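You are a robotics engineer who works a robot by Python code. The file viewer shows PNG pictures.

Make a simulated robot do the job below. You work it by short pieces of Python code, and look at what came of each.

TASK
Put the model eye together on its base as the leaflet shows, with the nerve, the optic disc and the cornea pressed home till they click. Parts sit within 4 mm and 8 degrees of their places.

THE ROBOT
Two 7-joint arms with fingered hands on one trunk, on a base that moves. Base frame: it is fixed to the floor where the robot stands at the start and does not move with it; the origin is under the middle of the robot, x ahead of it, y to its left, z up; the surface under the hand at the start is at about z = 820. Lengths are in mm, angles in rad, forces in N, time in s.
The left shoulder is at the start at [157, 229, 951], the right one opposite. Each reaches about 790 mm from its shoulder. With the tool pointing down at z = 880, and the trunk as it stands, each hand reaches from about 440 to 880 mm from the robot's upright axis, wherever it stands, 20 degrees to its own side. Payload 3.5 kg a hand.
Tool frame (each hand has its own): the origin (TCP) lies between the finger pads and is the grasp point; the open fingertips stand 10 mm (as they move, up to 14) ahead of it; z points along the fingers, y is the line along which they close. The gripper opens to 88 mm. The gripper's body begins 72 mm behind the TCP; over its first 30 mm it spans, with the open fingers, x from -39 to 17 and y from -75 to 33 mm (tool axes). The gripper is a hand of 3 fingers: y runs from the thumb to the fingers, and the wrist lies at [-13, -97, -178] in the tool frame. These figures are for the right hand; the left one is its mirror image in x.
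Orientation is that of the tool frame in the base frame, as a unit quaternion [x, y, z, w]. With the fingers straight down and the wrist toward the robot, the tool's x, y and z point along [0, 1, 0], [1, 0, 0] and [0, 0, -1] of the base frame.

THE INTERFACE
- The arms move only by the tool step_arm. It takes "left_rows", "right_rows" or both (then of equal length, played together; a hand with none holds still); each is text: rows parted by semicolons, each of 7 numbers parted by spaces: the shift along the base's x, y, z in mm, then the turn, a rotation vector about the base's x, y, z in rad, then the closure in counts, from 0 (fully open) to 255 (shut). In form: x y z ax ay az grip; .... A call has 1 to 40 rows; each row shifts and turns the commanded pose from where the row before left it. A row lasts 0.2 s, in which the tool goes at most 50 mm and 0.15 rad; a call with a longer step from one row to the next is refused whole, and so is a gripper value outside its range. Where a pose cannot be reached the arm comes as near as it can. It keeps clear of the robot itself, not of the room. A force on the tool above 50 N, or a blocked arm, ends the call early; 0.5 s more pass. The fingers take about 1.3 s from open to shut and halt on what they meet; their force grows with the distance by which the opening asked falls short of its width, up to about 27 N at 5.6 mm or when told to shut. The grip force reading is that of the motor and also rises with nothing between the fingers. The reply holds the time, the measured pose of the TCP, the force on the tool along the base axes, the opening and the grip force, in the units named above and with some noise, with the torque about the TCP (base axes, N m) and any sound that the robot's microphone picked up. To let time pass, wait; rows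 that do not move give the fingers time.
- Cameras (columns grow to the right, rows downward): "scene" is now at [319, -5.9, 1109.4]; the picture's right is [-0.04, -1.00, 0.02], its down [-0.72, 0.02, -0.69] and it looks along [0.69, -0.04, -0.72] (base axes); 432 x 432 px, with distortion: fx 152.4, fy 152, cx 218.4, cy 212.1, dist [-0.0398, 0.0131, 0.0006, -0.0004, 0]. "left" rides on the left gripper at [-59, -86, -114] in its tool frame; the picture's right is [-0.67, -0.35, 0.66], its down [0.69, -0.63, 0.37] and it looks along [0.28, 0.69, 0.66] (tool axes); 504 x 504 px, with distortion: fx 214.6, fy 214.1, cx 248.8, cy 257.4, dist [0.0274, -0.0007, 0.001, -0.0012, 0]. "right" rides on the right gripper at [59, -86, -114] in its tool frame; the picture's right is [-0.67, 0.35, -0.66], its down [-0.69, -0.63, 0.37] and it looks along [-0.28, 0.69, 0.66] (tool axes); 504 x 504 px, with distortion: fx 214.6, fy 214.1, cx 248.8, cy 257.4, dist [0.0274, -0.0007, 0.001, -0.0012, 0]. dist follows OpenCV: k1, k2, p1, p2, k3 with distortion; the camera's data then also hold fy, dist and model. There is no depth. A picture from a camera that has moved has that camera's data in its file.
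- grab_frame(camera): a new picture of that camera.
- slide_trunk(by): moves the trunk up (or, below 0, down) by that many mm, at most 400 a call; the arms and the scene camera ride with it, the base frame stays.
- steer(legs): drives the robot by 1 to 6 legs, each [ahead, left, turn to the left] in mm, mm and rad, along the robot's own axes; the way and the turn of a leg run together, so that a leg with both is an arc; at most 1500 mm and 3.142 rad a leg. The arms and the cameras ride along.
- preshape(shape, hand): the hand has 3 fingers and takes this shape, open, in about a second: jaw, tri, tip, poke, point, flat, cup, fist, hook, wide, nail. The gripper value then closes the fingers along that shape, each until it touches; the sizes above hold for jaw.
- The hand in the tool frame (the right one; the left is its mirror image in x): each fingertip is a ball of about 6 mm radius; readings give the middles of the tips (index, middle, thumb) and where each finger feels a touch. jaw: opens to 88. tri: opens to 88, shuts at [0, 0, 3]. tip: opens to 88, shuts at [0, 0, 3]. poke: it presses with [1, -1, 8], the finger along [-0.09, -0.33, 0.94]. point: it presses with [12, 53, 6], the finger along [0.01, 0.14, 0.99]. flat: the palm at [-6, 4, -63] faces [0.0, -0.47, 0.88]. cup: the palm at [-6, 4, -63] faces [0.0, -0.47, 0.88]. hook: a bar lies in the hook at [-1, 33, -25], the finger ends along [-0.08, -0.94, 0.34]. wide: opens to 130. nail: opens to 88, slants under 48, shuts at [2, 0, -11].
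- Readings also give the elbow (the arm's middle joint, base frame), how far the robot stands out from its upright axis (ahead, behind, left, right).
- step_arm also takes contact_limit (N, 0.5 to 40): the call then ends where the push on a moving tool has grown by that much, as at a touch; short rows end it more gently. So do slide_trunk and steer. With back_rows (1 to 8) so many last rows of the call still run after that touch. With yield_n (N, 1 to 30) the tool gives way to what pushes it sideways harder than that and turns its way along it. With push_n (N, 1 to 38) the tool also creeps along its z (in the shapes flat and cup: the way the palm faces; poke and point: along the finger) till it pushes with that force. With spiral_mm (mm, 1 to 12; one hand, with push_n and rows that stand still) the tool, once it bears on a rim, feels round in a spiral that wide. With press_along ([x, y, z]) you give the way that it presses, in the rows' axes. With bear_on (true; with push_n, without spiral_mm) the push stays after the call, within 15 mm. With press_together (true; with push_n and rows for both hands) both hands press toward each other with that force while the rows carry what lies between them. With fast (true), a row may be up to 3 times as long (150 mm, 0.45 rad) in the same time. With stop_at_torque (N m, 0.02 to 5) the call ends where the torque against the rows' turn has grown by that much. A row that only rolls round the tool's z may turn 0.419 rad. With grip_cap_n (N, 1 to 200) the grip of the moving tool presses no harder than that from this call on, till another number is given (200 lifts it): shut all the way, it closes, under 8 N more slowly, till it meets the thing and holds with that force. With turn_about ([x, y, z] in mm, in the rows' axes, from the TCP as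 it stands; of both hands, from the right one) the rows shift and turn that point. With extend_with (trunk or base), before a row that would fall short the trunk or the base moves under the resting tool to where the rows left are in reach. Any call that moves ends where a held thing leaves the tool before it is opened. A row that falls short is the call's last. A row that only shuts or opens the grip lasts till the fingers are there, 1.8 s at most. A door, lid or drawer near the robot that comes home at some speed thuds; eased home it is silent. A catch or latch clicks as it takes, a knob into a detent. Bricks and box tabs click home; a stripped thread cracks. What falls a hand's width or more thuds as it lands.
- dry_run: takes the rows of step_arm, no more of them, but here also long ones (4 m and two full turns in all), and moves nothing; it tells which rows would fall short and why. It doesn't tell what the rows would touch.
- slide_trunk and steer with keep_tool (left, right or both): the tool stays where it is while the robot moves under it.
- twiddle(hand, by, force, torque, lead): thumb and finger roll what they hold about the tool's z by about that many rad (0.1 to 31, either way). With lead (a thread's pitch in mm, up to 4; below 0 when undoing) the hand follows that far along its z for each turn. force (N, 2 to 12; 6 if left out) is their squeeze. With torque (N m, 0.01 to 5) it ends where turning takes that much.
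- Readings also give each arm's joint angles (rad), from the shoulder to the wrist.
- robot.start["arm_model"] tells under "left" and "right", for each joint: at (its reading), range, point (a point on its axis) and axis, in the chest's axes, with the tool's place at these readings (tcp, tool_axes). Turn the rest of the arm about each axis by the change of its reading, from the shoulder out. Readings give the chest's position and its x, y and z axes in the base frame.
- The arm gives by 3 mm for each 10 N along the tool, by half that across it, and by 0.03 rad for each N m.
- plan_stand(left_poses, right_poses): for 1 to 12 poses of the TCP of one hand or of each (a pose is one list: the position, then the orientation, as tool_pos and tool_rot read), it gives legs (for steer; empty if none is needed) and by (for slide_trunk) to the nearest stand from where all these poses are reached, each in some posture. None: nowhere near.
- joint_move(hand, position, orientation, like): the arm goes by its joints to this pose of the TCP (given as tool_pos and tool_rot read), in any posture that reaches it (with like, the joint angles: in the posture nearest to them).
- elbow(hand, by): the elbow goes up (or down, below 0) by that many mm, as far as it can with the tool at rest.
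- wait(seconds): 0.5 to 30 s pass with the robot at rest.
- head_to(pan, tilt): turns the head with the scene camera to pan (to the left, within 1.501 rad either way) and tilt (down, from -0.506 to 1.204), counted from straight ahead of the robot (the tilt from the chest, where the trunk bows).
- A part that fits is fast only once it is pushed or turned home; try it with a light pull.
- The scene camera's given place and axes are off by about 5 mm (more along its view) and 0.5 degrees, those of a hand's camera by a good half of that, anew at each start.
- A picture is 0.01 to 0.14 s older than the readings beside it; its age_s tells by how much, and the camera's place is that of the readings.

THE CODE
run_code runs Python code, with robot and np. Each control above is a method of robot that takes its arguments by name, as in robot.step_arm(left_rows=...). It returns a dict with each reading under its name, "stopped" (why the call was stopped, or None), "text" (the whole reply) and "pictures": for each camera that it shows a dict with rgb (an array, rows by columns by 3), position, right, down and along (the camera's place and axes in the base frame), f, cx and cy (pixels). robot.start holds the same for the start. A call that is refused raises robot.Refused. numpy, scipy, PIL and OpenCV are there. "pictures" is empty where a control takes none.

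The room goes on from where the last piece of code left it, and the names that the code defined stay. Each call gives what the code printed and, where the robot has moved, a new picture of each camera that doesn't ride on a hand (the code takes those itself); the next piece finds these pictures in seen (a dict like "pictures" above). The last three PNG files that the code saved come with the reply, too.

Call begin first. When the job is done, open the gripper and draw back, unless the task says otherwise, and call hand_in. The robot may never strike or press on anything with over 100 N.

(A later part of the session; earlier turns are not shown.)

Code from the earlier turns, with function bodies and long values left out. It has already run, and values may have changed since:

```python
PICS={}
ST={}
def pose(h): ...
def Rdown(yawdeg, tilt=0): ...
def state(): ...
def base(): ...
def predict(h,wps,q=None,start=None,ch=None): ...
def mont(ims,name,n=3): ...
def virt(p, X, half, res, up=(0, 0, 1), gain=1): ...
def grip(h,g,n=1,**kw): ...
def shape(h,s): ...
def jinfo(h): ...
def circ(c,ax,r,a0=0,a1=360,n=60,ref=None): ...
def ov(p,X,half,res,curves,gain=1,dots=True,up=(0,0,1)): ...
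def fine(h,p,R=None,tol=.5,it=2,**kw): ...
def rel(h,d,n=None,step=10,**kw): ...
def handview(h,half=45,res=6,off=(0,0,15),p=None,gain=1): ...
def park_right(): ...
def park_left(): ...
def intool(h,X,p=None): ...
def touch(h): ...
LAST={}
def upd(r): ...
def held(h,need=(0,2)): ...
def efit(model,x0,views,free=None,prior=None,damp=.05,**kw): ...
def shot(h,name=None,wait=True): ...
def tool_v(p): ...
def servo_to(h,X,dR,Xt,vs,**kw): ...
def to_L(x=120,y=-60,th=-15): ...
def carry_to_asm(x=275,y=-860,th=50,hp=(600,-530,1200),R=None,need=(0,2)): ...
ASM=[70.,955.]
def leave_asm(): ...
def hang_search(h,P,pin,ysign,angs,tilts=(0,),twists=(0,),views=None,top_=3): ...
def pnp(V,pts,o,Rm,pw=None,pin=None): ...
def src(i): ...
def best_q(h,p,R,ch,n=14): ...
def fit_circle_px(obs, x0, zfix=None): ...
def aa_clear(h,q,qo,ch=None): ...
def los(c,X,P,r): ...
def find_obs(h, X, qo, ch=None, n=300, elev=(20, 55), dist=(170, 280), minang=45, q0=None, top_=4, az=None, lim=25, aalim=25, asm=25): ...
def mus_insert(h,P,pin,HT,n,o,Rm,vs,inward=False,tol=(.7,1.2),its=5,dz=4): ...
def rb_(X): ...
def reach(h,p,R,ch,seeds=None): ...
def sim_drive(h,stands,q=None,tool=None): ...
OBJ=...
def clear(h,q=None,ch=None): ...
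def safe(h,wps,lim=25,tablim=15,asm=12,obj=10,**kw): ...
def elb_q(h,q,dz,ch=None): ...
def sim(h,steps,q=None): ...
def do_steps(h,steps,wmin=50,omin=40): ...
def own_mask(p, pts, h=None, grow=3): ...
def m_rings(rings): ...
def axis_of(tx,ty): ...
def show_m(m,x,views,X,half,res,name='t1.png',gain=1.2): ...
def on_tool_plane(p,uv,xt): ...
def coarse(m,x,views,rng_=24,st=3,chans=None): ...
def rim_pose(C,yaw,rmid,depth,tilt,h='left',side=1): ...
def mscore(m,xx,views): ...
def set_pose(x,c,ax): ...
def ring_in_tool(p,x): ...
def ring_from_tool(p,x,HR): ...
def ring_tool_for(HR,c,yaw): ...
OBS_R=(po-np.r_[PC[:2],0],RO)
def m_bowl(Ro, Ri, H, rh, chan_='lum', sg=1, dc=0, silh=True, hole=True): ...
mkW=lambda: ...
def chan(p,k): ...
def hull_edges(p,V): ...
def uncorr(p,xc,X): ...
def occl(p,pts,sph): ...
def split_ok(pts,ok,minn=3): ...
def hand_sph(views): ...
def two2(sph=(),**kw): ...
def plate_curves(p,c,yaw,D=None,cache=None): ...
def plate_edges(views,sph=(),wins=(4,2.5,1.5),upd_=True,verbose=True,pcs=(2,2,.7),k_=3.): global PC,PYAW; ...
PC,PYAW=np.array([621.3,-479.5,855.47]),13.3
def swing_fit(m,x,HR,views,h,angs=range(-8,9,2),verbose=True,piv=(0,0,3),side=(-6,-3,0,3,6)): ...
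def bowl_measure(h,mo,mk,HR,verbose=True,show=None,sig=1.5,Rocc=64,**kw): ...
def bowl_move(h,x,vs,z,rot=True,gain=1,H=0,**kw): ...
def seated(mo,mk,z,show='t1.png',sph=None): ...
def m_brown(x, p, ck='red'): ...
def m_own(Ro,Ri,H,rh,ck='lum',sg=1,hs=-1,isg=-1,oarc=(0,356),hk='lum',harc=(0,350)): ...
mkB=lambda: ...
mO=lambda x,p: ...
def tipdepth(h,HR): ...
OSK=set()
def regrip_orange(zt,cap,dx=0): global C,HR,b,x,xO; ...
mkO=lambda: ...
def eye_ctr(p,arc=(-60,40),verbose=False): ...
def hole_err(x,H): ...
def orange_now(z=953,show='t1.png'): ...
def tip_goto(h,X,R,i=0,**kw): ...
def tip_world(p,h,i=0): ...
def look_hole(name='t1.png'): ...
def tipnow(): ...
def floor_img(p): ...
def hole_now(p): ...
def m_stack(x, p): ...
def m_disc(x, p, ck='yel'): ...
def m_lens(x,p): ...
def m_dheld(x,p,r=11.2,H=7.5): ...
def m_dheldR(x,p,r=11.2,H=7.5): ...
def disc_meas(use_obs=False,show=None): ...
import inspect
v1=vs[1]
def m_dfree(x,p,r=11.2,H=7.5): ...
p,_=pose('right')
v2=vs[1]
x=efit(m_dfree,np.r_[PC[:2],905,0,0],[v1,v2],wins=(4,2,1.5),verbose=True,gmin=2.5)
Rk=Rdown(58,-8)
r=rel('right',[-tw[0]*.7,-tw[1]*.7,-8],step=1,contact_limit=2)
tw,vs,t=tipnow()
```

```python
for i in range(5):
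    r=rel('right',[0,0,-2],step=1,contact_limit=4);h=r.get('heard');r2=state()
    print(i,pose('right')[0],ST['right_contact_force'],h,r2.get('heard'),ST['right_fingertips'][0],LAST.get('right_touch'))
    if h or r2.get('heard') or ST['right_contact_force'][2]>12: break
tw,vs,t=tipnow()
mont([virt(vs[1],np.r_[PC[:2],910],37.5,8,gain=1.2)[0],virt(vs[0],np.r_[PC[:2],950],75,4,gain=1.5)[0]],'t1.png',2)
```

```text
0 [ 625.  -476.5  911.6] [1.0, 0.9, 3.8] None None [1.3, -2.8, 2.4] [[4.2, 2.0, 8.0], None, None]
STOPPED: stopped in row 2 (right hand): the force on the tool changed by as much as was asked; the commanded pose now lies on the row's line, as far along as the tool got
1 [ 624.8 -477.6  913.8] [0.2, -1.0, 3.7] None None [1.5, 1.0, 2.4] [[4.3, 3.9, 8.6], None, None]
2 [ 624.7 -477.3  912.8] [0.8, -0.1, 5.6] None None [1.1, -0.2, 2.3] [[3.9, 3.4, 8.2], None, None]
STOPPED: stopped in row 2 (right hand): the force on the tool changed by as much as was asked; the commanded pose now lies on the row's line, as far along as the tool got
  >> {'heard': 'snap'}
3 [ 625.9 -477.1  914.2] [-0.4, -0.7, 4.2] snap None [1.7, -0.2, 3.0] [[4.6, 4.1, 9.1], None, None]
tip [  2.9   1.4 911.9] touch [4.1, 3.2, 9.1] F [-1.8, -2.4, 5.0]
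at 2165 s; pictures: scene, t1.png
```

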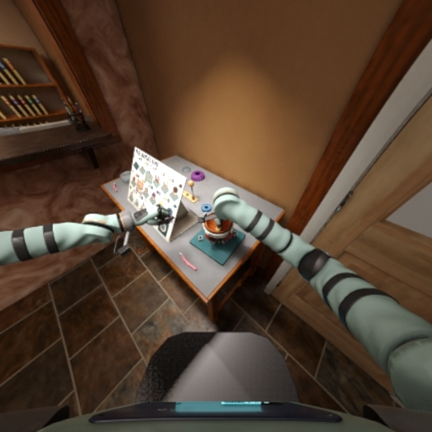

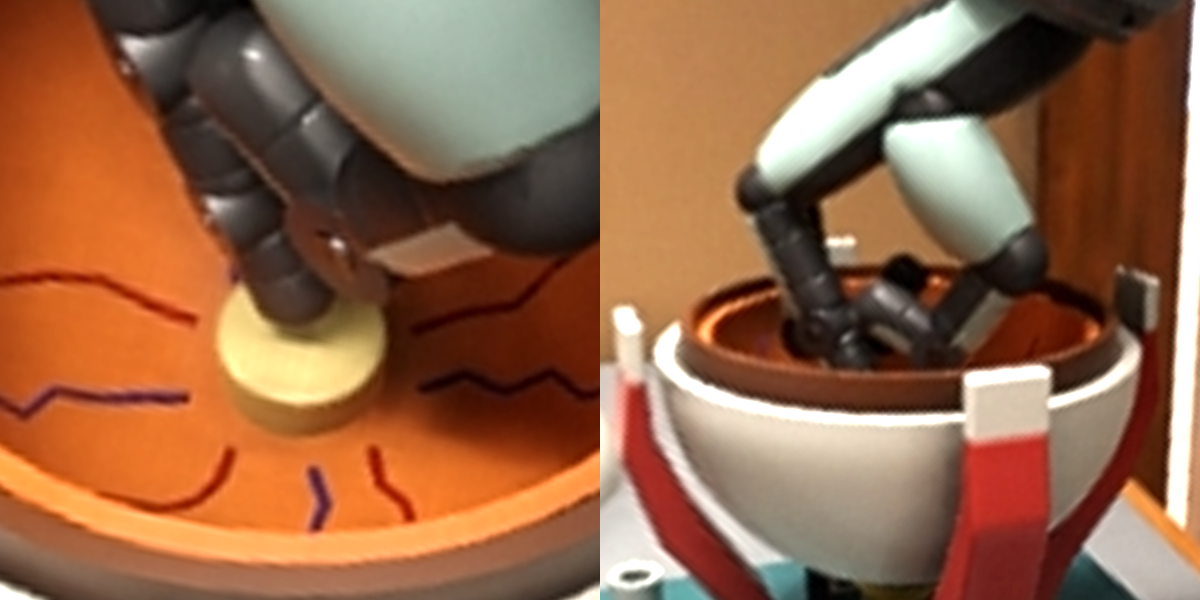

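```python
r=rel('right',[0,0,12],step=3);r=rel('right',[0,0,55],step=10);touch('right')
vs=two2([(np.r_[PC[:2],939],63)],verbose=False);v2=vs[1]
x=efit(m_dfree,np.r_[PC[:2],903,0,0],[v2],wins=(4,2,1.5),verbose=True,gmin=2.5,free=[0,1,3,4])
print((x[:3]-np.r_[PC[:2],0]).round(1),x[3:],eye_ctr(v2)-PC[:2],PC,PYAW)
mont([ov(v2,x[:3],25,12,[c[0] for c in m_dfree(x,v2)],gain=1.1)]+[virt(v2,np.r_[PC[:2],925],75,4,gain=1.2)[0]],'t1.png',2)
from PIL import Image
import os
print(sorted(f for f in os.listdir('/workdir/runs/start0') if f.startswith('pan')))
```

```text
open 0.2 gf 0.2 F [-0.7, -0.3, -0.4] tips [[1.4, 1.3, 2.9], [-7.8, -3.5, -39.9], [5.9, -2.9, -35.3]] touch None
fit [ 622.67 -478.07  903.    -23.02   -8.31] n 65 med 0.22 sd [0.15 0.04 1.45 0.13]
[  0.2  -0.2 903. ] [-23.017  -8.311] [0.387 0.102] [ 622.482 -477.917  855.47 ] 13.245533385995756
['pan00.jpg', 'pan01.jpg', 'pan02.jpg', 'pan03.jpg', 'pan04.jpg', 'pan05.jpg', 'pan10.jpg', 'pan11.jpg', 'pan12.jpg', 'pan13.jpg', 'pan14.jpg', 'pan15.jpg', 'pan20.jpg', 'pan21.jpg', 'pan22.jpg', 'pan23.jpg', 'pan24.jpg']
at 2168 s; pictures: scene, t1.png
```

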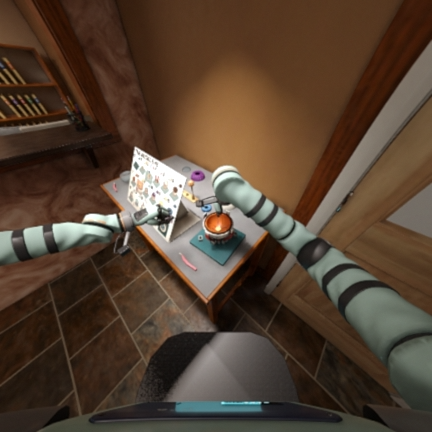

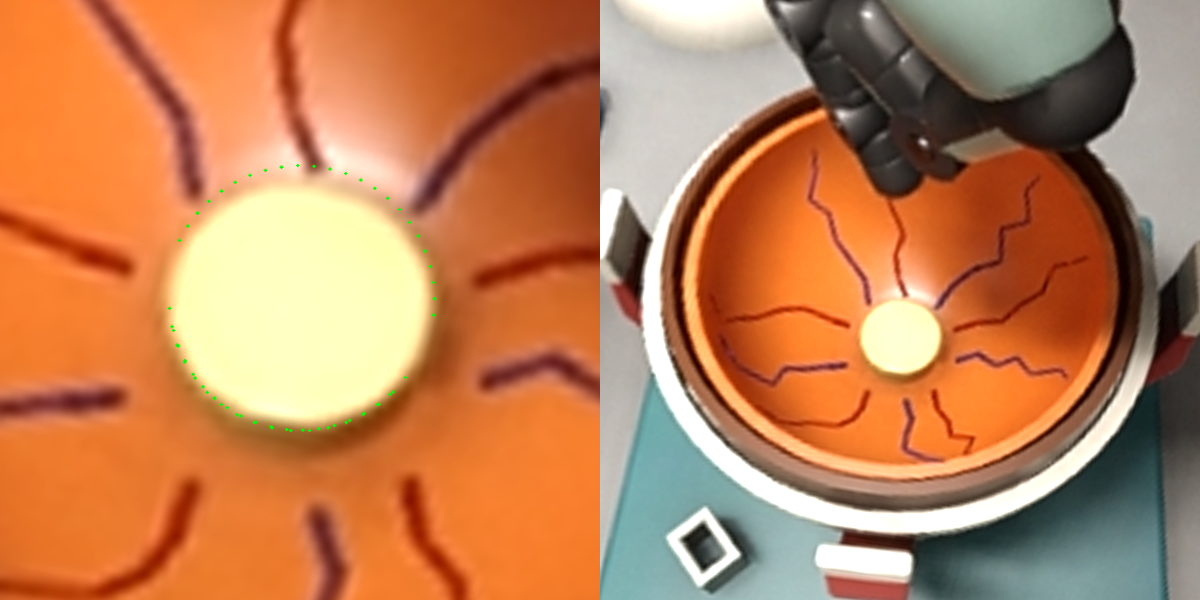

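```python
ims=[Image.open('/workdir/runs/start0/pan%s.jpg'%k).convert('RGB') for k in ['12','13','14','15','20','21','22','23','24']]
print([i.size for i in ims])
W=420;ims=[np.array(i.resize((W,int(W*ims[0].size[1]/ims[0].size[0])))) for i in ims]
mont(ims+[ims[0]*0],'t1.png',5)
for k in ['v1','v2']:
    print(k,PICS[k]['position'],PICS[k]['cam'])
mont([virt(PICS[k],[469,264,855],70,4.3,gain=1.2)[0] for k in ['v1','v2']],'t2.png',2)
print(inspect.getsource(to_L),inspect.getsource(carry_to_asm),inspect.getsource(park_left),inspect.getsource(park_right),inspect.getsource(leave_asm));print(OBJ,OSK,ASM)
```

```text
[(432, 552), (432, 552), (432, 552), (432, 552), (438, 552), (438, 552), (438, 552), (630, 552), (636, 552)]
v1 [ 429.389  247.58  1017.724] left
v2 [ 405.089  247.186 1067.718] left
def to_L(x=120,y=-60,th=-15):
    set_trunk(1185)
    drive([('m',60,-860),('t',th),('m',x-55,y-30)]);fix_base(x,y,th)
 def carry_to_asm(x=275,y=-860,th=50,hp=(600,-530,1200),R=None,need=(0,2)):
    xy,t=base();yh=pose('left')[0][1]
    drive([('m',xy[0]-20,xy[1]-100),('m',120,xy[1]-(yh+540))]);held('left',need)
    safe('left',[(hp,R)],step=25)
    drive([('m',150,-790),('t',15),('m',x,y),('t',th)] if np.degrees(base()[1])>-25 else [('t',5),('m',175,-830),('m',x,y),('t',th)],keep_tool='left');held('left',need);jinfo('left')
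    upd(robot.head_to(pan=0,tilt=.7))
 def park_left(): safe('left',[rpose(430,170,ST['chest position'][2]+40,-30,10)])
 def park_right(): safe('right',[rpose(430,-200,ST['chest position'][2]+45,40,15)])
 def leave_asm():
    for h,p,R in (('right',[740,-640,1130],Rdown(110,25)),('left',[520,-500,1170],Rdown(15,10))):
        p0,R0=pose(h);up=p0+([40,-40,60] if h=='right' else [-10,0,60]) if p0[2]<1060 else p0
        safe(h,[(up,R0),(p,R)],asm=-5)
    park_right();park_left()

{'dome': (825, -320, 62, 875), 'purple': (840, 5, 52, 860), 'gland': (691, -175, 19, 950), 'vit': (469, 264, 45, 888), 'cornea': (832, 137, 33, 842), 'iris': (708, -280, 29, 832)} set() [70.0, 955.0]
at 2168 s; pictures: t2.png
```

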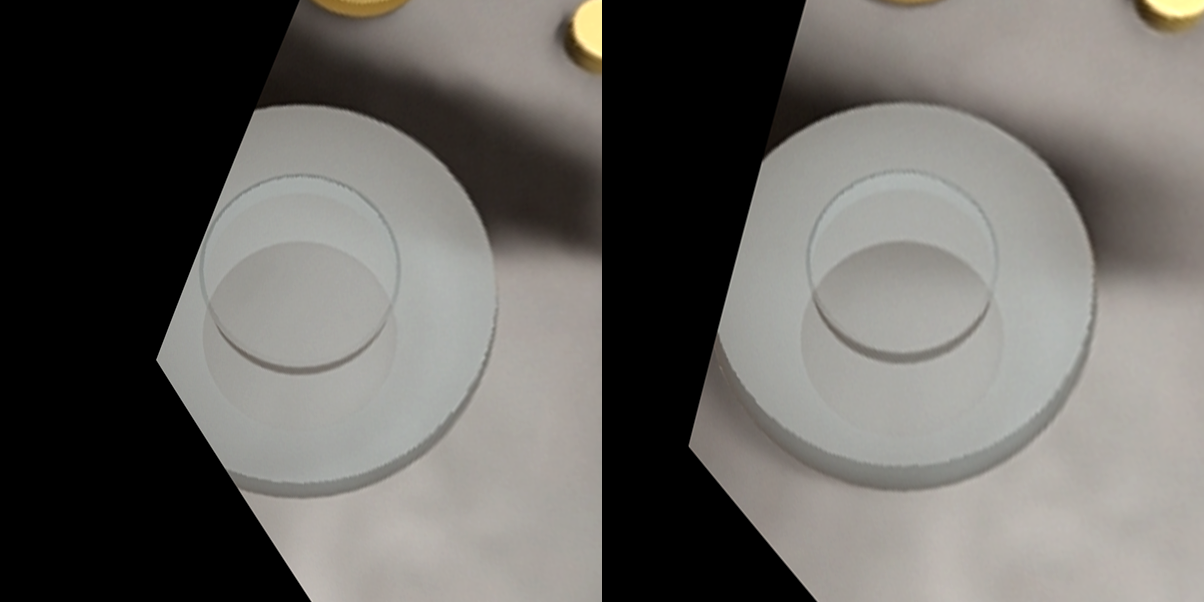

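```python
ims=[np.array(Image.open('/workdir/runs/start0/pan%s.jpg'%k).convert('RGB')) for k in ['12','13','14','15']]
Image.fromarray(np.hstack(ims)).save('a1.png')
ims=[np.array(Image.open('/workdir/runs/start0/pan%s.jpg'%k).convert('RGB')) for k in ['20','21','22']]
Image.fromarray(np.hstack(ims)).save('a2.png')
ims=[np.array(Image.open('/workdir/runs/start0/pan%s.jpg'%k).convert('RGB')) for k in ['23','24']]
Image.fromarray(np.hstack(ims)).save('a3.png')
```

```text
at 2168 s; pictures: a1.png, a2.png, a3.png
```

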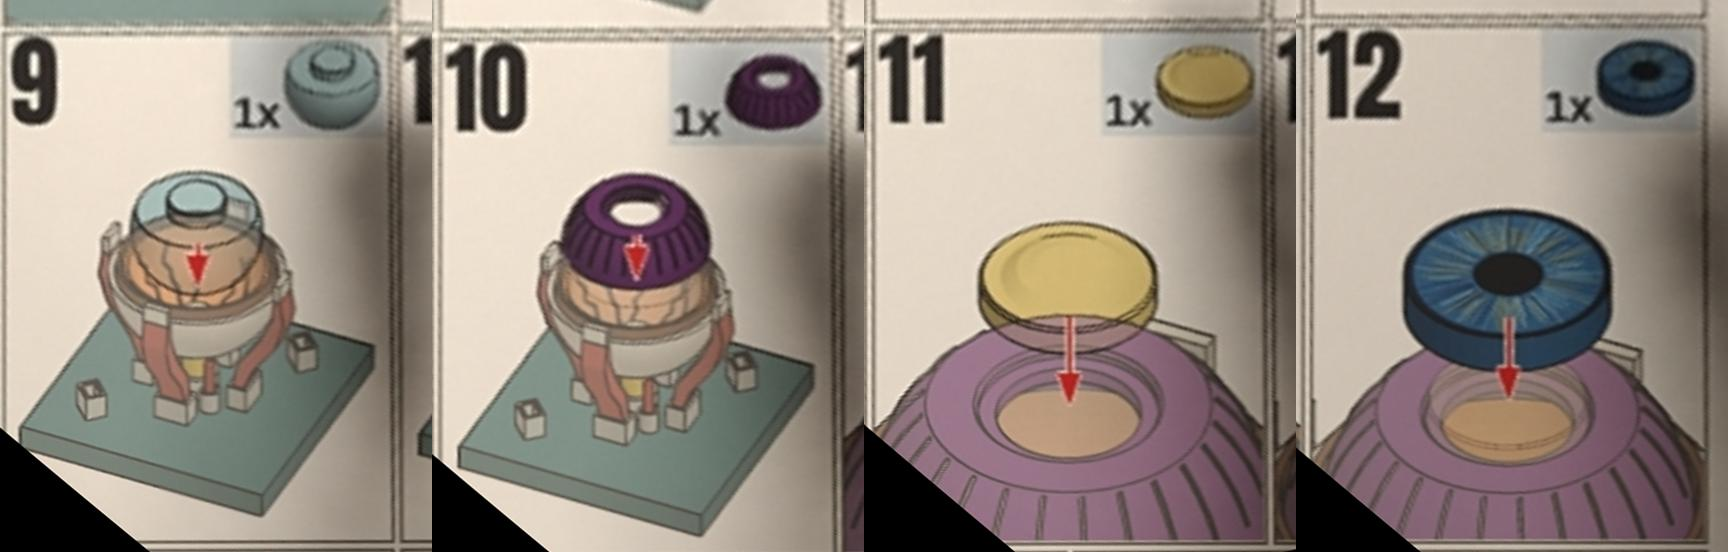

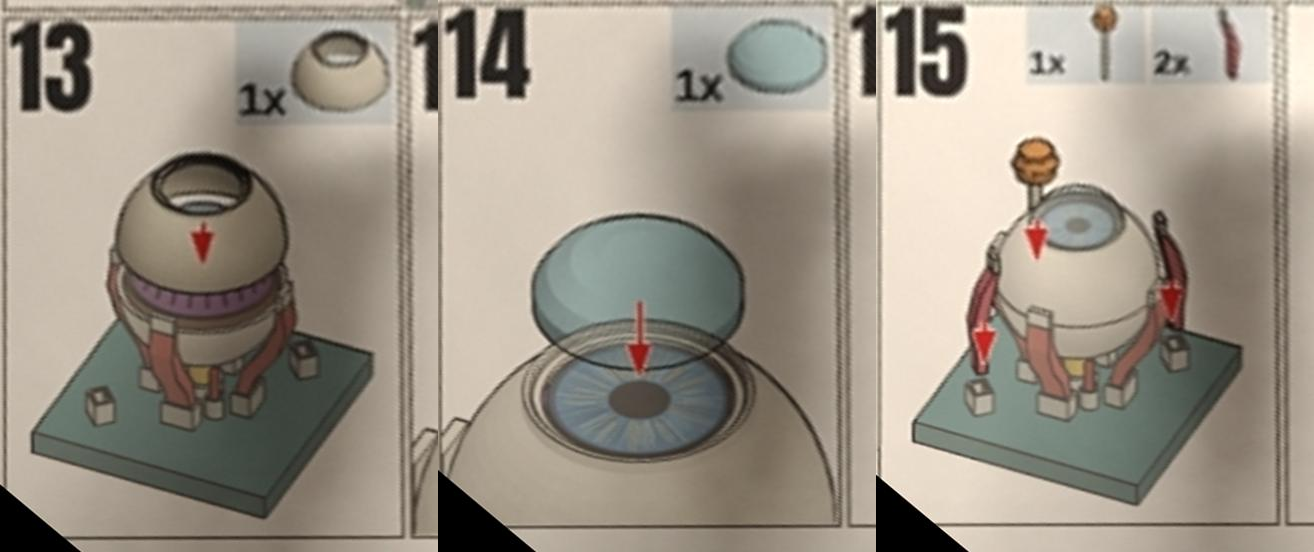

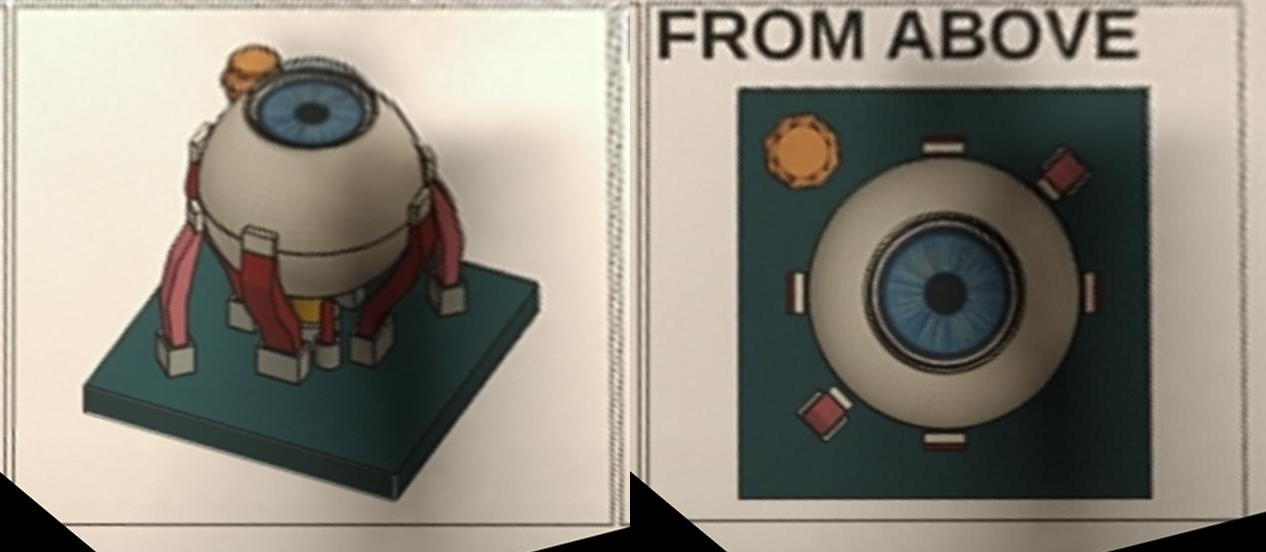

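```python
safe('left',[(pose('left')[0]+[-40,-40,120],Rdown(5,25))]);park_left()
safe('right',[(pose('right')[0]+[20,-30,70],pose('right')[1]),([740,-640,1130],Rdown(90,15))],asm=0);shape('right','fist');park_right()
to_L(50,-200,-10);upd(robot.head_to(pan=.7,tilt=.6));print(base())
for yw in (-40,-20,0,20,40):
    w,q=predict('left',[([480,150,1200],Rdown(yw,5)),([469,264,1050],Rdown(yw)),([469,264,880],Rdown(yw))]);print(yw,w,q.round(2))
```

```text
base [2.3, -244.4, -0.177] stopped None out [455.0, 263.0, 552.0, 512.0]
base [45.9, -196.4, -0.174] stopped None out [457.0, 259.0, 554.0, 511.0]
(array([  45.6, -196.7]), -0.176)
-40 {'leaf': 90, 'wall': 398, 'tab': 81, 'counter': 43, 'asm': 418, 'obj': -7, 'err': 0.052} [ 1.85  1.98 -2.56  1.76  2.85 -0.46 -1.33]
-20 {'leaf': 98, 'wall': 388, 'tab': 73, 'counter': 58, 'asm': 420, 'obj': -7, 'err': 0.001} [ 1.73  1.99 -2.49  1.85  2.63 -0.15 -1.  ]
0 {'leaf': 110, 'wall': 383, 'tab': 73, 'counter': 81, 'asm': 421, 'obj': -6, 'err': 0.001} [ 1.6   2.   -2.35  1.99  0.52 -0.27  1.46]
20 {'leaf': 96, 'wall': 384, 'tab': 73, 'counter': 103, 'asm': 423, 'obj': -6, 'err': 0.001} [ 1.42  1.96 -2.16  2.08  0.55 -0.64  1.95]
40 {'leaf': 67, 'wall': 391, 'tab': 73, 'counter': 121, 'asm': 420, 'obj': -7, 'err': 0.0} [ 1.32  1.89 -2.01  2.13  0.78 -0.99  2.29]
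at 2188 s; pictures: scene
```

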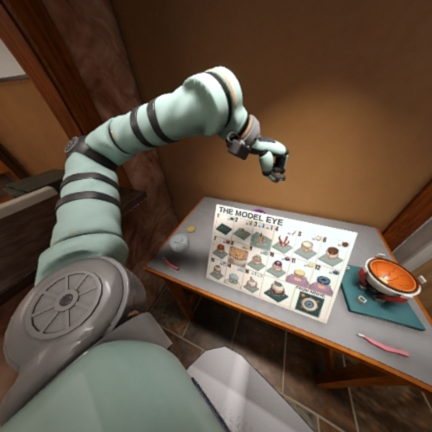

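```python
shape('left','nail');grip('left',110,n=3);state();print(ST['left_opening'],ST['left_fingertips'])
Rp=Rdown(5)
safe('left',[([480,150,1200],Rdown(0,5)),([469,264,1050],Rp),([469,264,950],Rp)]);jinfo('left');a=shot('left')
safe('left',[([469,264,915],Rp)],obj=5);jinfo('left');b=shot('left');PICS['v3'],PICS['v4']=a,b
print(a['position'],b['position'])
mont([virt(p,[469,264,865],60,5,gain=1.2)[0] for p in (a,b)],'t1.png',2)
```

```text
50.1 [[0.4, 31.8, -8.9], [8.1, -3.1, -40.0], [-1.1, -31.8, -10.5]]
left pos [469.1, 266.0, 950.4] q [1.407, 2.18, -1.932, 2.112, 1.155, -0.473, 1.012] elb [140.4, 310.9, 1288.4] {'leaf': 147, 'wall': 384, 'tab': 145, 'counter': 103, 'asm': 612, 'obj': 52}
left pos [468.5, 263.4, 915.3] q [1.443, 2.098, -2.08, 2.08, 0.836, -0.408, 1.285] elb [160.7, 311.6, 1286.5] {'leaf': 135, 'wall': 385, 'tab': 110, 'counter': 98, 'asm': 612, 'obj': 17}
[ 388.254  197.009 1067.024] [ 388.357  194.208 1030.924]
at 2199 s; pictures: scene, t1.png
```

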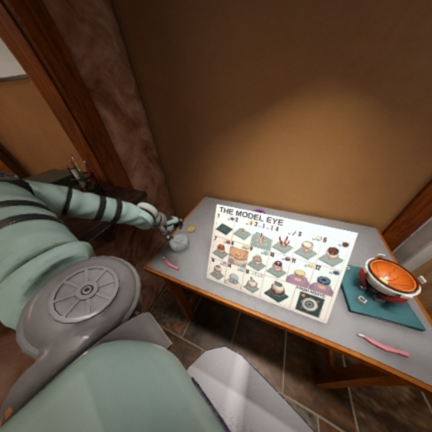

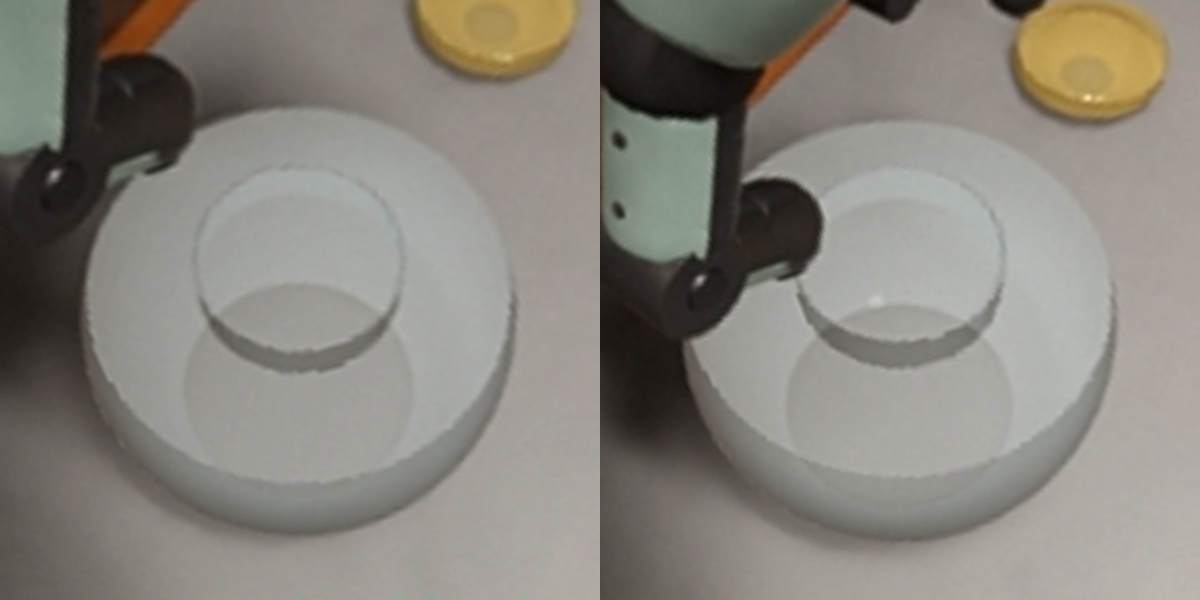

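```python
def sph_sil(p,c,R,a0,a1,n=30,up=(0,0,1)):
    v=p['position']-c;D=np.linalg.norm(v);v=v/D;k=R/D
    return circ(c+v*R*k,v,R*np.sqrt(1-k*k),a0,a1,n,-np.array(up,float))
def m_vit(x,p):
    # cx,cy,zk,rk,zs,rs,rb,zc,R
    v=p['position']-np.r_[x[:2],0];v[2]=0;Z=[0,0,1];c=lambda z:np.r_[x[:2],z]
    return [(circ(c(x[2]),Z,x[3],-60,60,20,v),'lum',1),(circ(c(x[2]),Z,x[3],90,220,20,v),'lum',0),(circ(c(x[4]),Z,x[3],-50,50,18,v),'lum',-1),(circ(c(x[4]),Z,x[5],-55,55,24,v),'lum',1),(circ(c(x[4]),Z,x[5],95,190,24,v),'lum',0),(circ(c(820.2),Z,x[6],40,140,14,v),'lum',0),(circ(c(820.2),Z,x[6],220,320,14,v),'lum',0),(sph_sil(p,c(x[7]),x[8],-55,55),'lum',0)]
x0=np.array([469,264,888,19,880,39,27,857,45.])
mont([ov(p,[469,264,865],60,5,[c[0] for c in m_vit(x0,p)],gain=1.2) for p in (a,b)],'t0.png',2)
xV=efit(m_vit,x0,[a,b],wins=(6,4,2,1.5),gmin=1.5);print(xV.round(1))
mont([ov(p,[469,264,865],60,5,[c[0] for c in m_vit(xV,p)],gain=1.2) for p in (a,b)],'t1.png',2)
```

```text
fit [469.57 264.71 880.72  19.73 871.35  41.23  27.08 853.29  44.3 ] n 325 med 0.13 sd [0.14 0.12 0.29 0.06 0.3  0.08 0.08 0.85 0.22]
[469.6 264.7 880.7  19.7 871.4  41.2  27.1 853.3  44.3]
at 2199 s; pictures: t0.png, t1.png
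```

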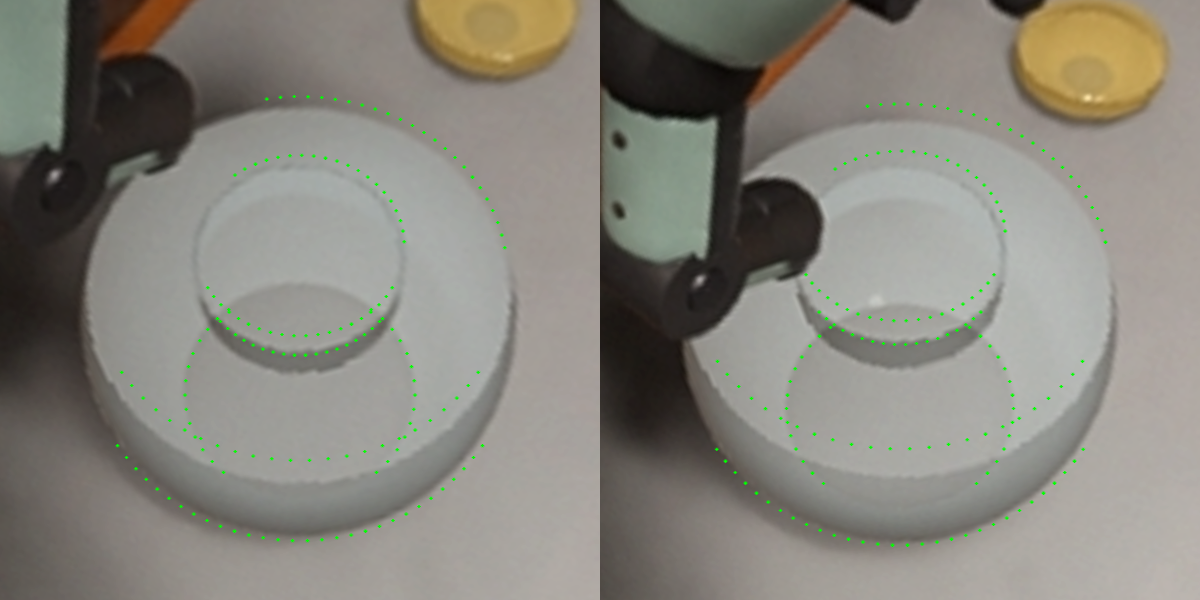

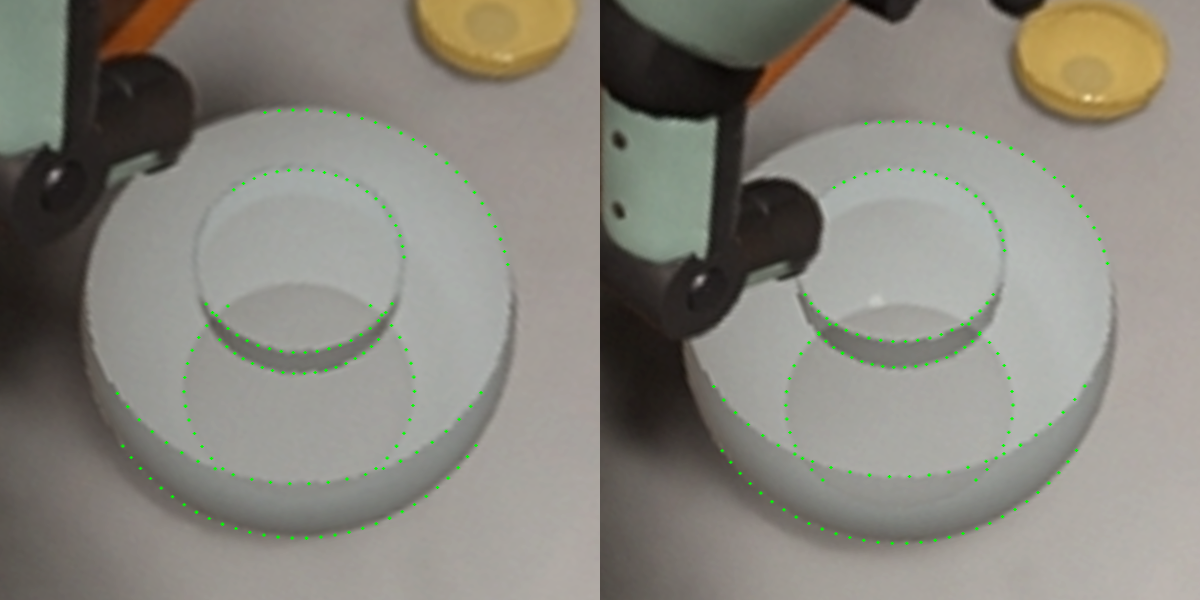

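```python
OSK.add('vit');off=np.array([-.4,0,0])
def vit_meas(h='left',x=None):
    p=shot(h);x=efit(m_vit,xV if x is None else x,[p],free=[0,1],wins=(4,2,1.5),gmin=1.5,verbose=False);e=intool(h,np.r_[x[:2],x[4]+5]);print('vit',x[:2].round(1),'in tool',e.round(1));return x,e,p
fine('left',np.r_[xV[:2],885]-Rp.apply(off),Rp,step=5,contact_limit=2.5)
for i in range(3):
    xV,e,p=vit_meas()
    if np.abs(e[:2]-off[:2]).max()<.7: break
    rel('left',Rp.apply(np.r_[(e[:2]-off[:2])*.7,0]),step=2)
r=rel('left',[0,0,-22],step=1.5,contact_limit=2.5);state();touch('left');jinfo('left')
xV,e,p=vit_meas()
mont([ov(p,np.r_[xV[:2],870],60,5,[c[0] for c in m_vit(xV,p)],gain=1.2)],'t1.png',1)
```

```text
vit [469.1 264.8] in tool [-0.  -0.8  7.3]
vit [469.2 264.1] in tool [0.1 0.2 7.2]
STOPPED: stopped in row 12 (left hand): the force on the tool changed by as much as was asked; the commanded pose now lies on the row's line, as far along as the tool got
   open 50.0 gf 0.1 F [0.2, 0.0, 0.9] tips [[-0.3, 30.8, -10.7], [8.1, -3.1, -40.0], [0.0, -32.5, -10.4]] touch None
left pos [469.1, 264.1, 869.7] q [1.489, 1.96, -2.279, 2.002, 0.325, -0.354, 1.791] elb [196.8, 311.2, 1274.3] {'leaf': 122, 'wall': 384, 'tab': 64, 'counter': 84, 'asm': 612, 'obj': 297}
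vit [469.1 264.2] in tool [ 0.1  0.  -6.7]
at 2208 s; pictures: scene, t1.png
```

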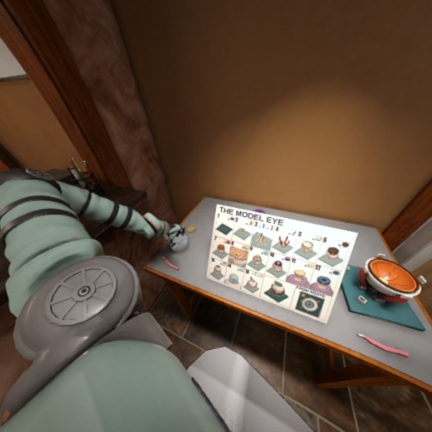

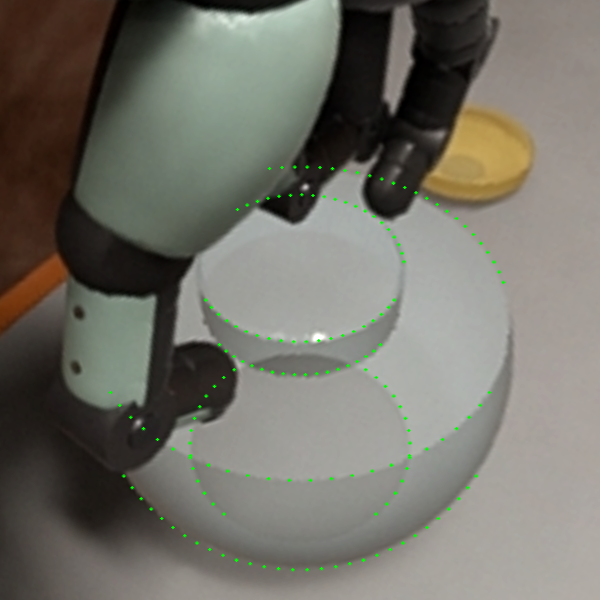

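```python
r=rel('left',[0,0,-5],step=1,contact_limit=2.5);state();touch('left');print(pose('left')[0])
xV,e,p=vit_meas()
mont([ov(p,np.r_[xV[:2],875],50,6,[c[0] for c in m_vit(xV,p)],gain=1.4)],'t1.png',1)
```

```text
STOPPED: stopped in row 3 (left hand): the force on the tool changed by as much as was asked; the commanded pose now lies on the row's line, as far along as the tool got
   open 50.0 gf 0.0 F [0.0, 0.2, -0.8] tips [[-0.3, 30.8, -10.7], [8.1, -3.1, -40.0], [0.0, -32.5, -10.4]] touch [[-2.9, 29.1, -3.3], None, None]
[468.6 265.2 869.8]
vit [468.6 264.1] in tool [-1.1 -0.1 -6.6]
at 2210 s; pictures: scene, t1.png
```

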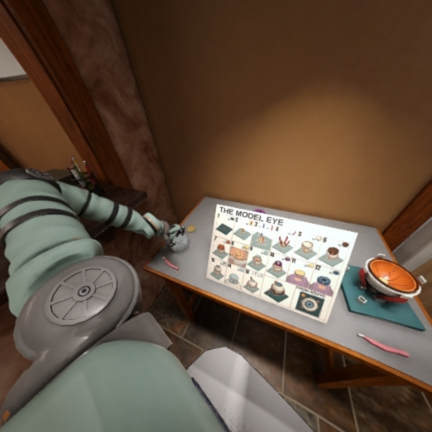

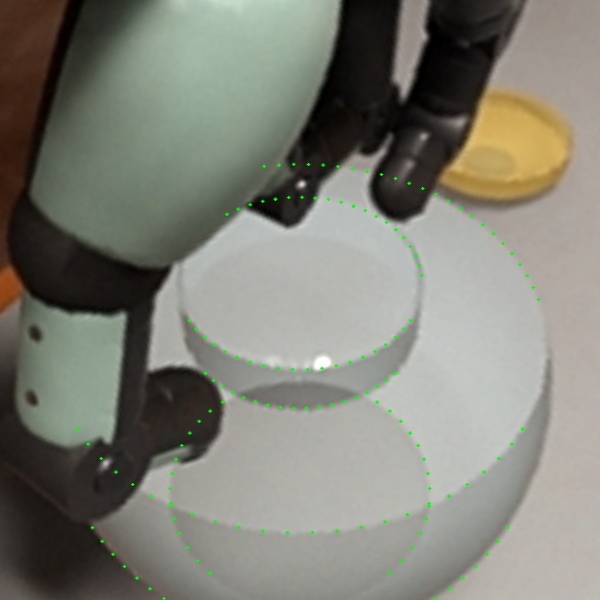

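```python
grip('left',255,n=4,grip_cap_n=8,push_n=2);state();touch('left');print(pose('left')[0]);i1=handview('left',50,6,off=(0,0,-5))
rel('left',[0,0,10],step=2.5);upd(robot.wait(seconds=1));touch('left');i2=handview('left',50,6,off=(0,0,-5))
upd(robot.wait(seconds=8));touch('left');mont([i1,i2,handview('left',50,6,off=(0,0,-5))],'t1.png',3)
```

```text
open 35.5 gf 7.6 F [-1.3, 1.3, 3.1] tips [[-0.7, 23.1, -10.0], [8.3, -2.0, -50.0], [-1.1, -24.5, -10.5]] touch [[-0.7, 19.2, -10.0], None, [-1.1, -20.9, -11.1]]
[469.7 264.9 868. ]
   open 34.3 gf 7.8 F [0.5, 0.7, -1.1] tips [[-0.7, 23.1, -10.0], [8.3, -2.0, -50.0], [-1.1, -24.5, -10.5]] touch [[-0.2, 18.5, -10.3], None, [-2.3, -21.5, -10.6]]
   open 34.0 gf 7.6 F [0.3, 0.3, -1.5] tips [[-0.7, 23.1, -10.0], [8.3, -2.0, -50.0], [-1.8, -24.1, -10.7]] touch [[1.1, 19.0, -10.2], None, [-1.1, -19.5, -11.3]]
at 2225 s; pictures: scene, t1.png
```

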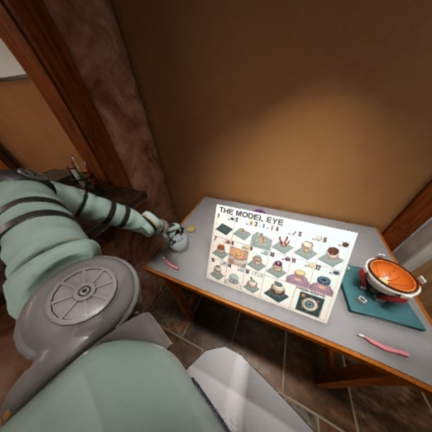

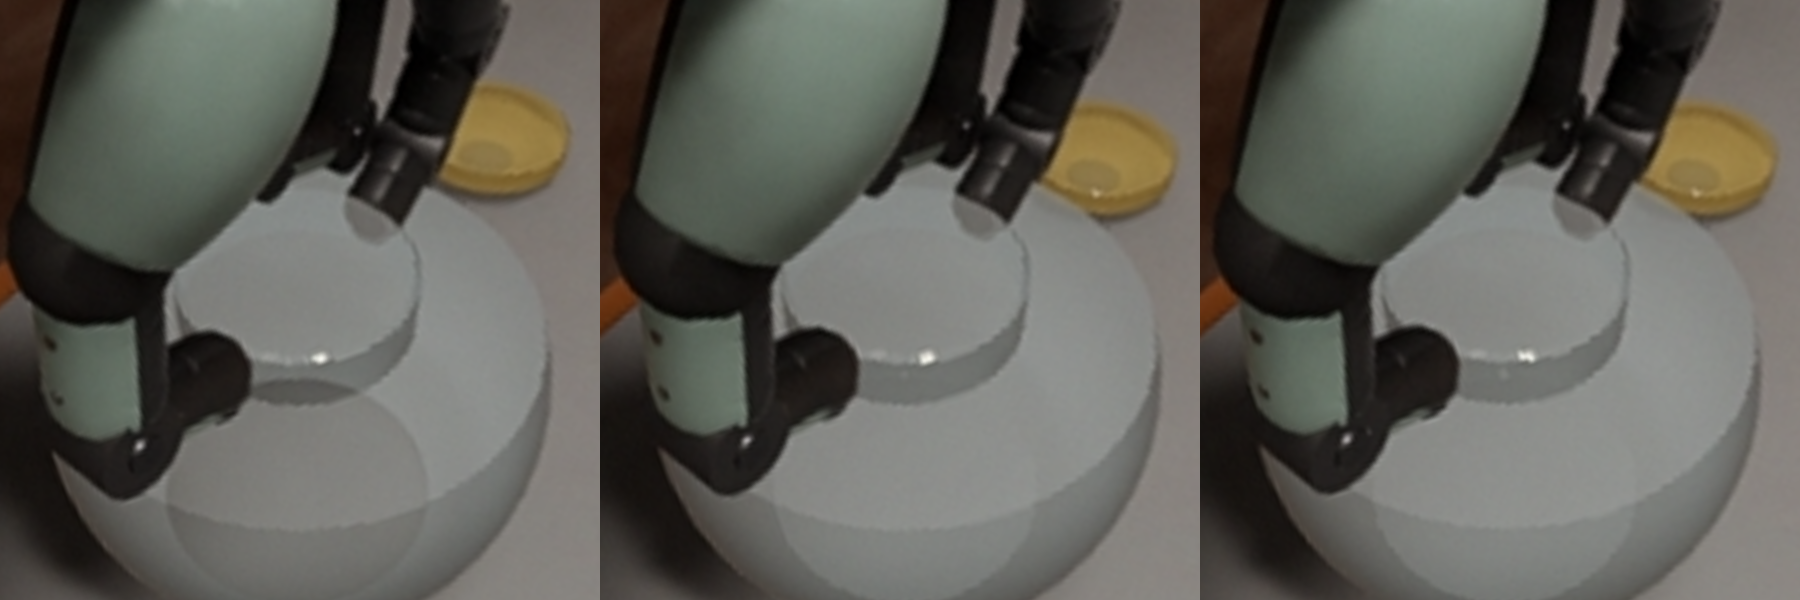

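```python
def m_vheld(x,p):
    # x: knob top centre, tilt
    ax=axis_of(x[3],x[4]);c=np.array(x[:3]);v=p['position']-c;v=v-ax*(v@ax)
    if p['cam']=='left':
        return [(circ(c,ax,19.8,0,70,14,v),'lum',1),(circ(c,ax,19.8,75,120,8,v),'lum',0),(circ(c-ax*9.3,ax,19.8,0,60,14,v),'lum',-1),(circ(c-ax*9.3,ax,41.2,-25,60,24,v),'lum',1),(circ(c-ax*9.3,ax,41.2,80,140,16,v),'lum',0)]
    return [(circ(c-ax*9.3,ax,41.2,-50,50,24,v),'lum',0)]
ims=[]
for i in range(3):
    p=shot('left');pp,RR=tool_v(p);x0=np.r_[pp+RR.apply([0,-1,-14]),0,0]
    x=efit(m_vheld,x0,[p],wins=(4,2,1.5),gmin=1.2,verbose=False);c,ax=ring_in_tool(p,x);print(c.round(2),np.round(ax,3),x[3:].round(1),end=' ');touch('left')
    ims.append(ov(p,x[:3]-[0,0,15],50,6,[c[0] for c in m_vheld(x,p)],gain=1.5))
    if i<2: upd(robot.wait(seconds=10))
mont(ims,'t1.png',3)
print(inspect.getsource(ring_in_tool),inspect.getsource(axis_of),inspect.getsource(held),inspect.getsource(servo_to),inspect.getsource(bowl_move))
```

```text
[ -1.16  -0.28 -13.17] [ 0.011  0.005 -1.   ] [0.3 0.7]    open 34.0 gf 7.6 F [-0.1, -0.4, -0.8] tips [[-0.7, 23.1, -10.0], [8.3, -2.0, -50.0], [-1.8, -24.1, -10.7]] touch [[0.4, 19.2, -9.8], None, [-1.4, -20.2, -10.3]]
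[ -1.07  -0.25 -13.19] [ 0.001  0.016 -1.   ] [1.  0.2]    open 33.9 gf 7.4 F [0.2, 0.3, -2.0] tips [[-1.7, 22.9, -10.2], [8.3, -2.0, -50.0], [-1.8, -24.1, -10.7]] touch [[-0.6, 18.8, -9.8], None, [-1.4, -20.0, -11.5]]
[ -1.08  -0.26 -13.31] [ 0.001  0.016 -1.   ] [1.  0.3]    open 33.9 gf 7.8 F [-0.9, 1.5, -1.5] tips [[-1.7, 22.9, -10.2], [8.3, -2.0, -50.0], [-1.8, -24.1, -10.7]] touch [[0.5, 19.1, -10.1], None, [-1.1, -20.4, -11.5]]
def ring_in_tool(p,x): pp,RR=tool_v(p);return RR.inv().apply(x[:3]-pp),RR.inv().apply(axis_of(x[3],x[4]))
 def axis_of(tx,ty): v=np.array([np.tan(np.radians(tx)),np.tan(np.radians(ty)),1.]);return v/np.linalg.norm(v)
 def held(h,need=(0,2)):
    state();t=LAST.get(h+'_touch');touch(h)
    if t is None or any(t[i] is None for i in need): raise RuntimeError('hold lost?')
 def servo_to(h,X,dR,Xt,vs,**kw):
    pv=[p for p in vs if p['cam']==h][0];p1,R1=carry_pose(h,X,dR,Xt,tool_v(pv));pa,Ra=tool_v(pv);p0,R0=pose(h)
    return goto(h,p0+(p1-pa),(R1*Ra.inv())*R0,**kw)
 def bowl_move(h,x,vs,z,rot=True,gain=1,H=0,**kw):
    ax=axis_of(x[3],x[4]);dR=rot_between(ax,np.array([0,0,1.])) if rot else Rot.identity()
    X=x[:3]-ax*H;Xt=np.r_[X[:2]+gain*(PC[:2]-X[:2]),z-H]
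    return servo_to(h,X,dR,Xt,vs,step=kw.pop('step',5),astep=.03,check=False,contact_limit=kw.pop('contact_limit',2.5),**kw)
at 2246 s; pictures: scene, t1.png
```

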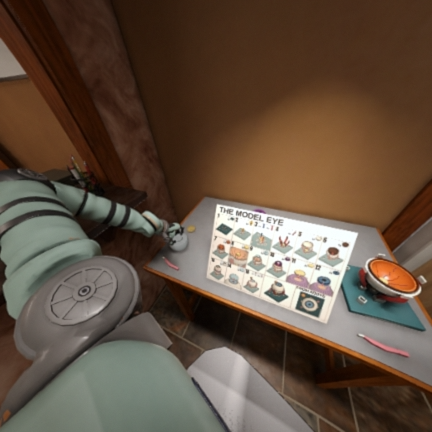

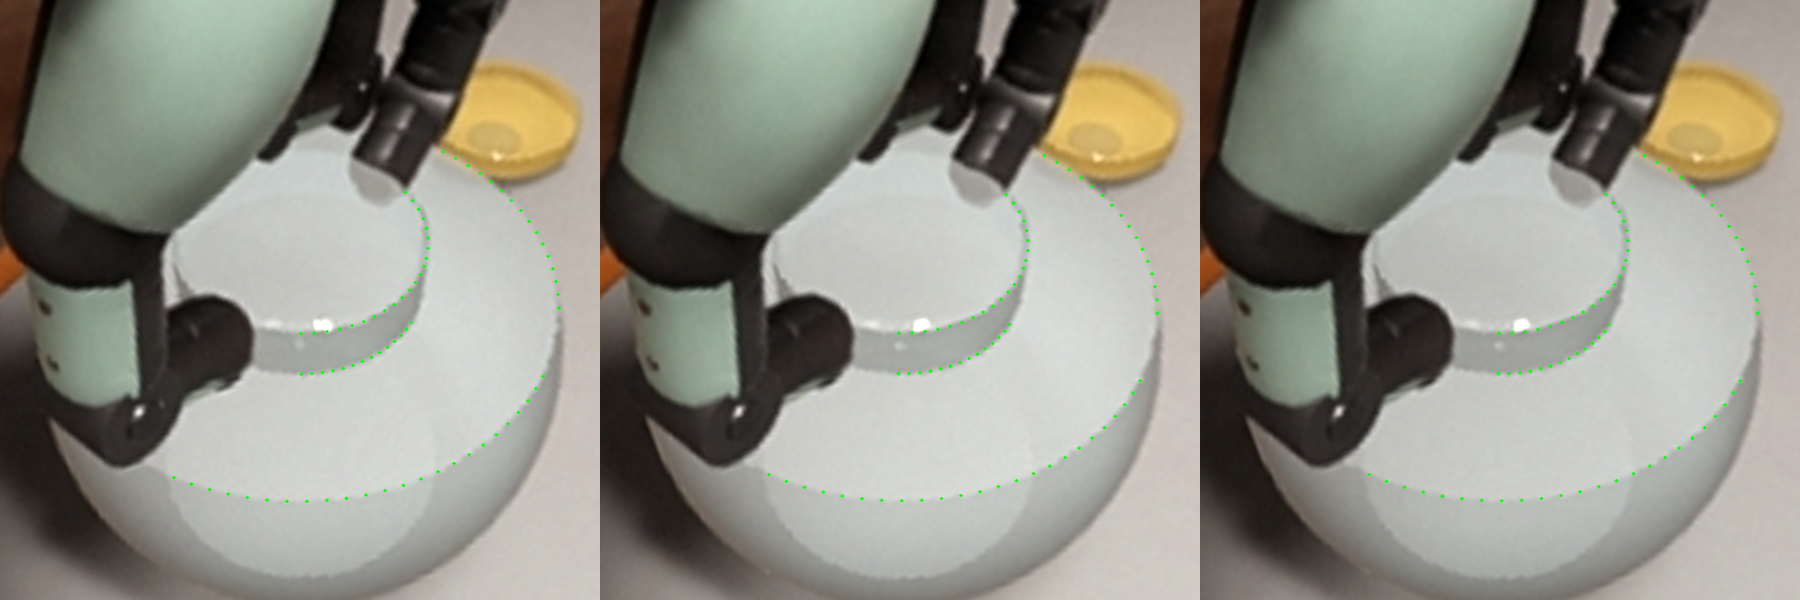

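```python
VT=c if False else np.array([-1.1,-.3,-13.3])
OBJ.pop('vit')
safe('left',[([469,264,930],Rp),([475,260,1060],Rp),([490,230,1180],Rdown(0)),([570,60,1195],Rdown(-10))],step=22,astep=.06);held('left');jinfo('left')
carry_to_asm(x=290,y=-875,th=38,hp=(680,-490,1120),R=Rdown(-10))
print(base(),pose('left')[0]);print(OBS_R)
```

```text
open 33.8 gf 8.3 F [0.5, -0.2, -1.2] tips [[-1.1, 23.0, -11.6], [8.3, -2.0, -50.0], [-1.2, -23.9, -11.8]] touch [[-1.2, 19.1, -10.7], None, [-0.8, -20.3, -11.0]]
left pos [570.5, 58.8, 1197.8] q [1.541, 1.703, -0.99, 1.953, 2.039, -1.571, 1.155] elb [275.9, 278.9, 1297.4] {'leaf': 106, 'wall': 313, 'tab': 323, 'counter': 202, 'asm': 508, 'obj': 320}
base [120.7, -797.7, -0.166] stopped None out [528.0, 253.0, 582.0, 513.0]
   open 33.8 gf 8.0 F [-0.1, 0.3, -1.6] tips [[-1.1, 23.0, -11.6], [8.3, -2.0, -50.0], [-1.2, -23.9, -11.8]] touch [[-0.5, 18.9, -9.3], None, [-1.1, -20.1, -11.7]]
base [294.5, -870.2, 0.655] stopped None out [579.0, 258.0, 442.0, 512.0]
   open 33.8 gf 8.0 F [0.0, -0.5, -0.9] tips [[-1.1, 23.0, -11.6], [8.3, -2.0, -50.0], [-1.1, -24.4, -10.9]] touch [[0.4, 18.9, -10.0], None, [-0.9, -20.1, -11.4]]
left pos [685.9, -497.7, 1119.2] q [1.538, 0.892, -1.021, 1.653, 1.878, -1.379, 0.661] elb [324.2, -376.4, 1233.0] {'leaf': 156, 'wall': 245, 'tab': 315, 'counter': 744, 'asm': 158, 'obj': 278}
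(array([ 294.5, -870.2]), 0.655) [ 685.9 -497.7 1119.2]
(array([  18.048, -176.176,  936.279]), Rotation.from_matrix(array([[-0.734,  0.498,  0.461],
                            [ 0.569,  0.822,  0.019],
                            [-0.369,  0.277, -0.887]])))
at 2272 s; pictures: scene
```

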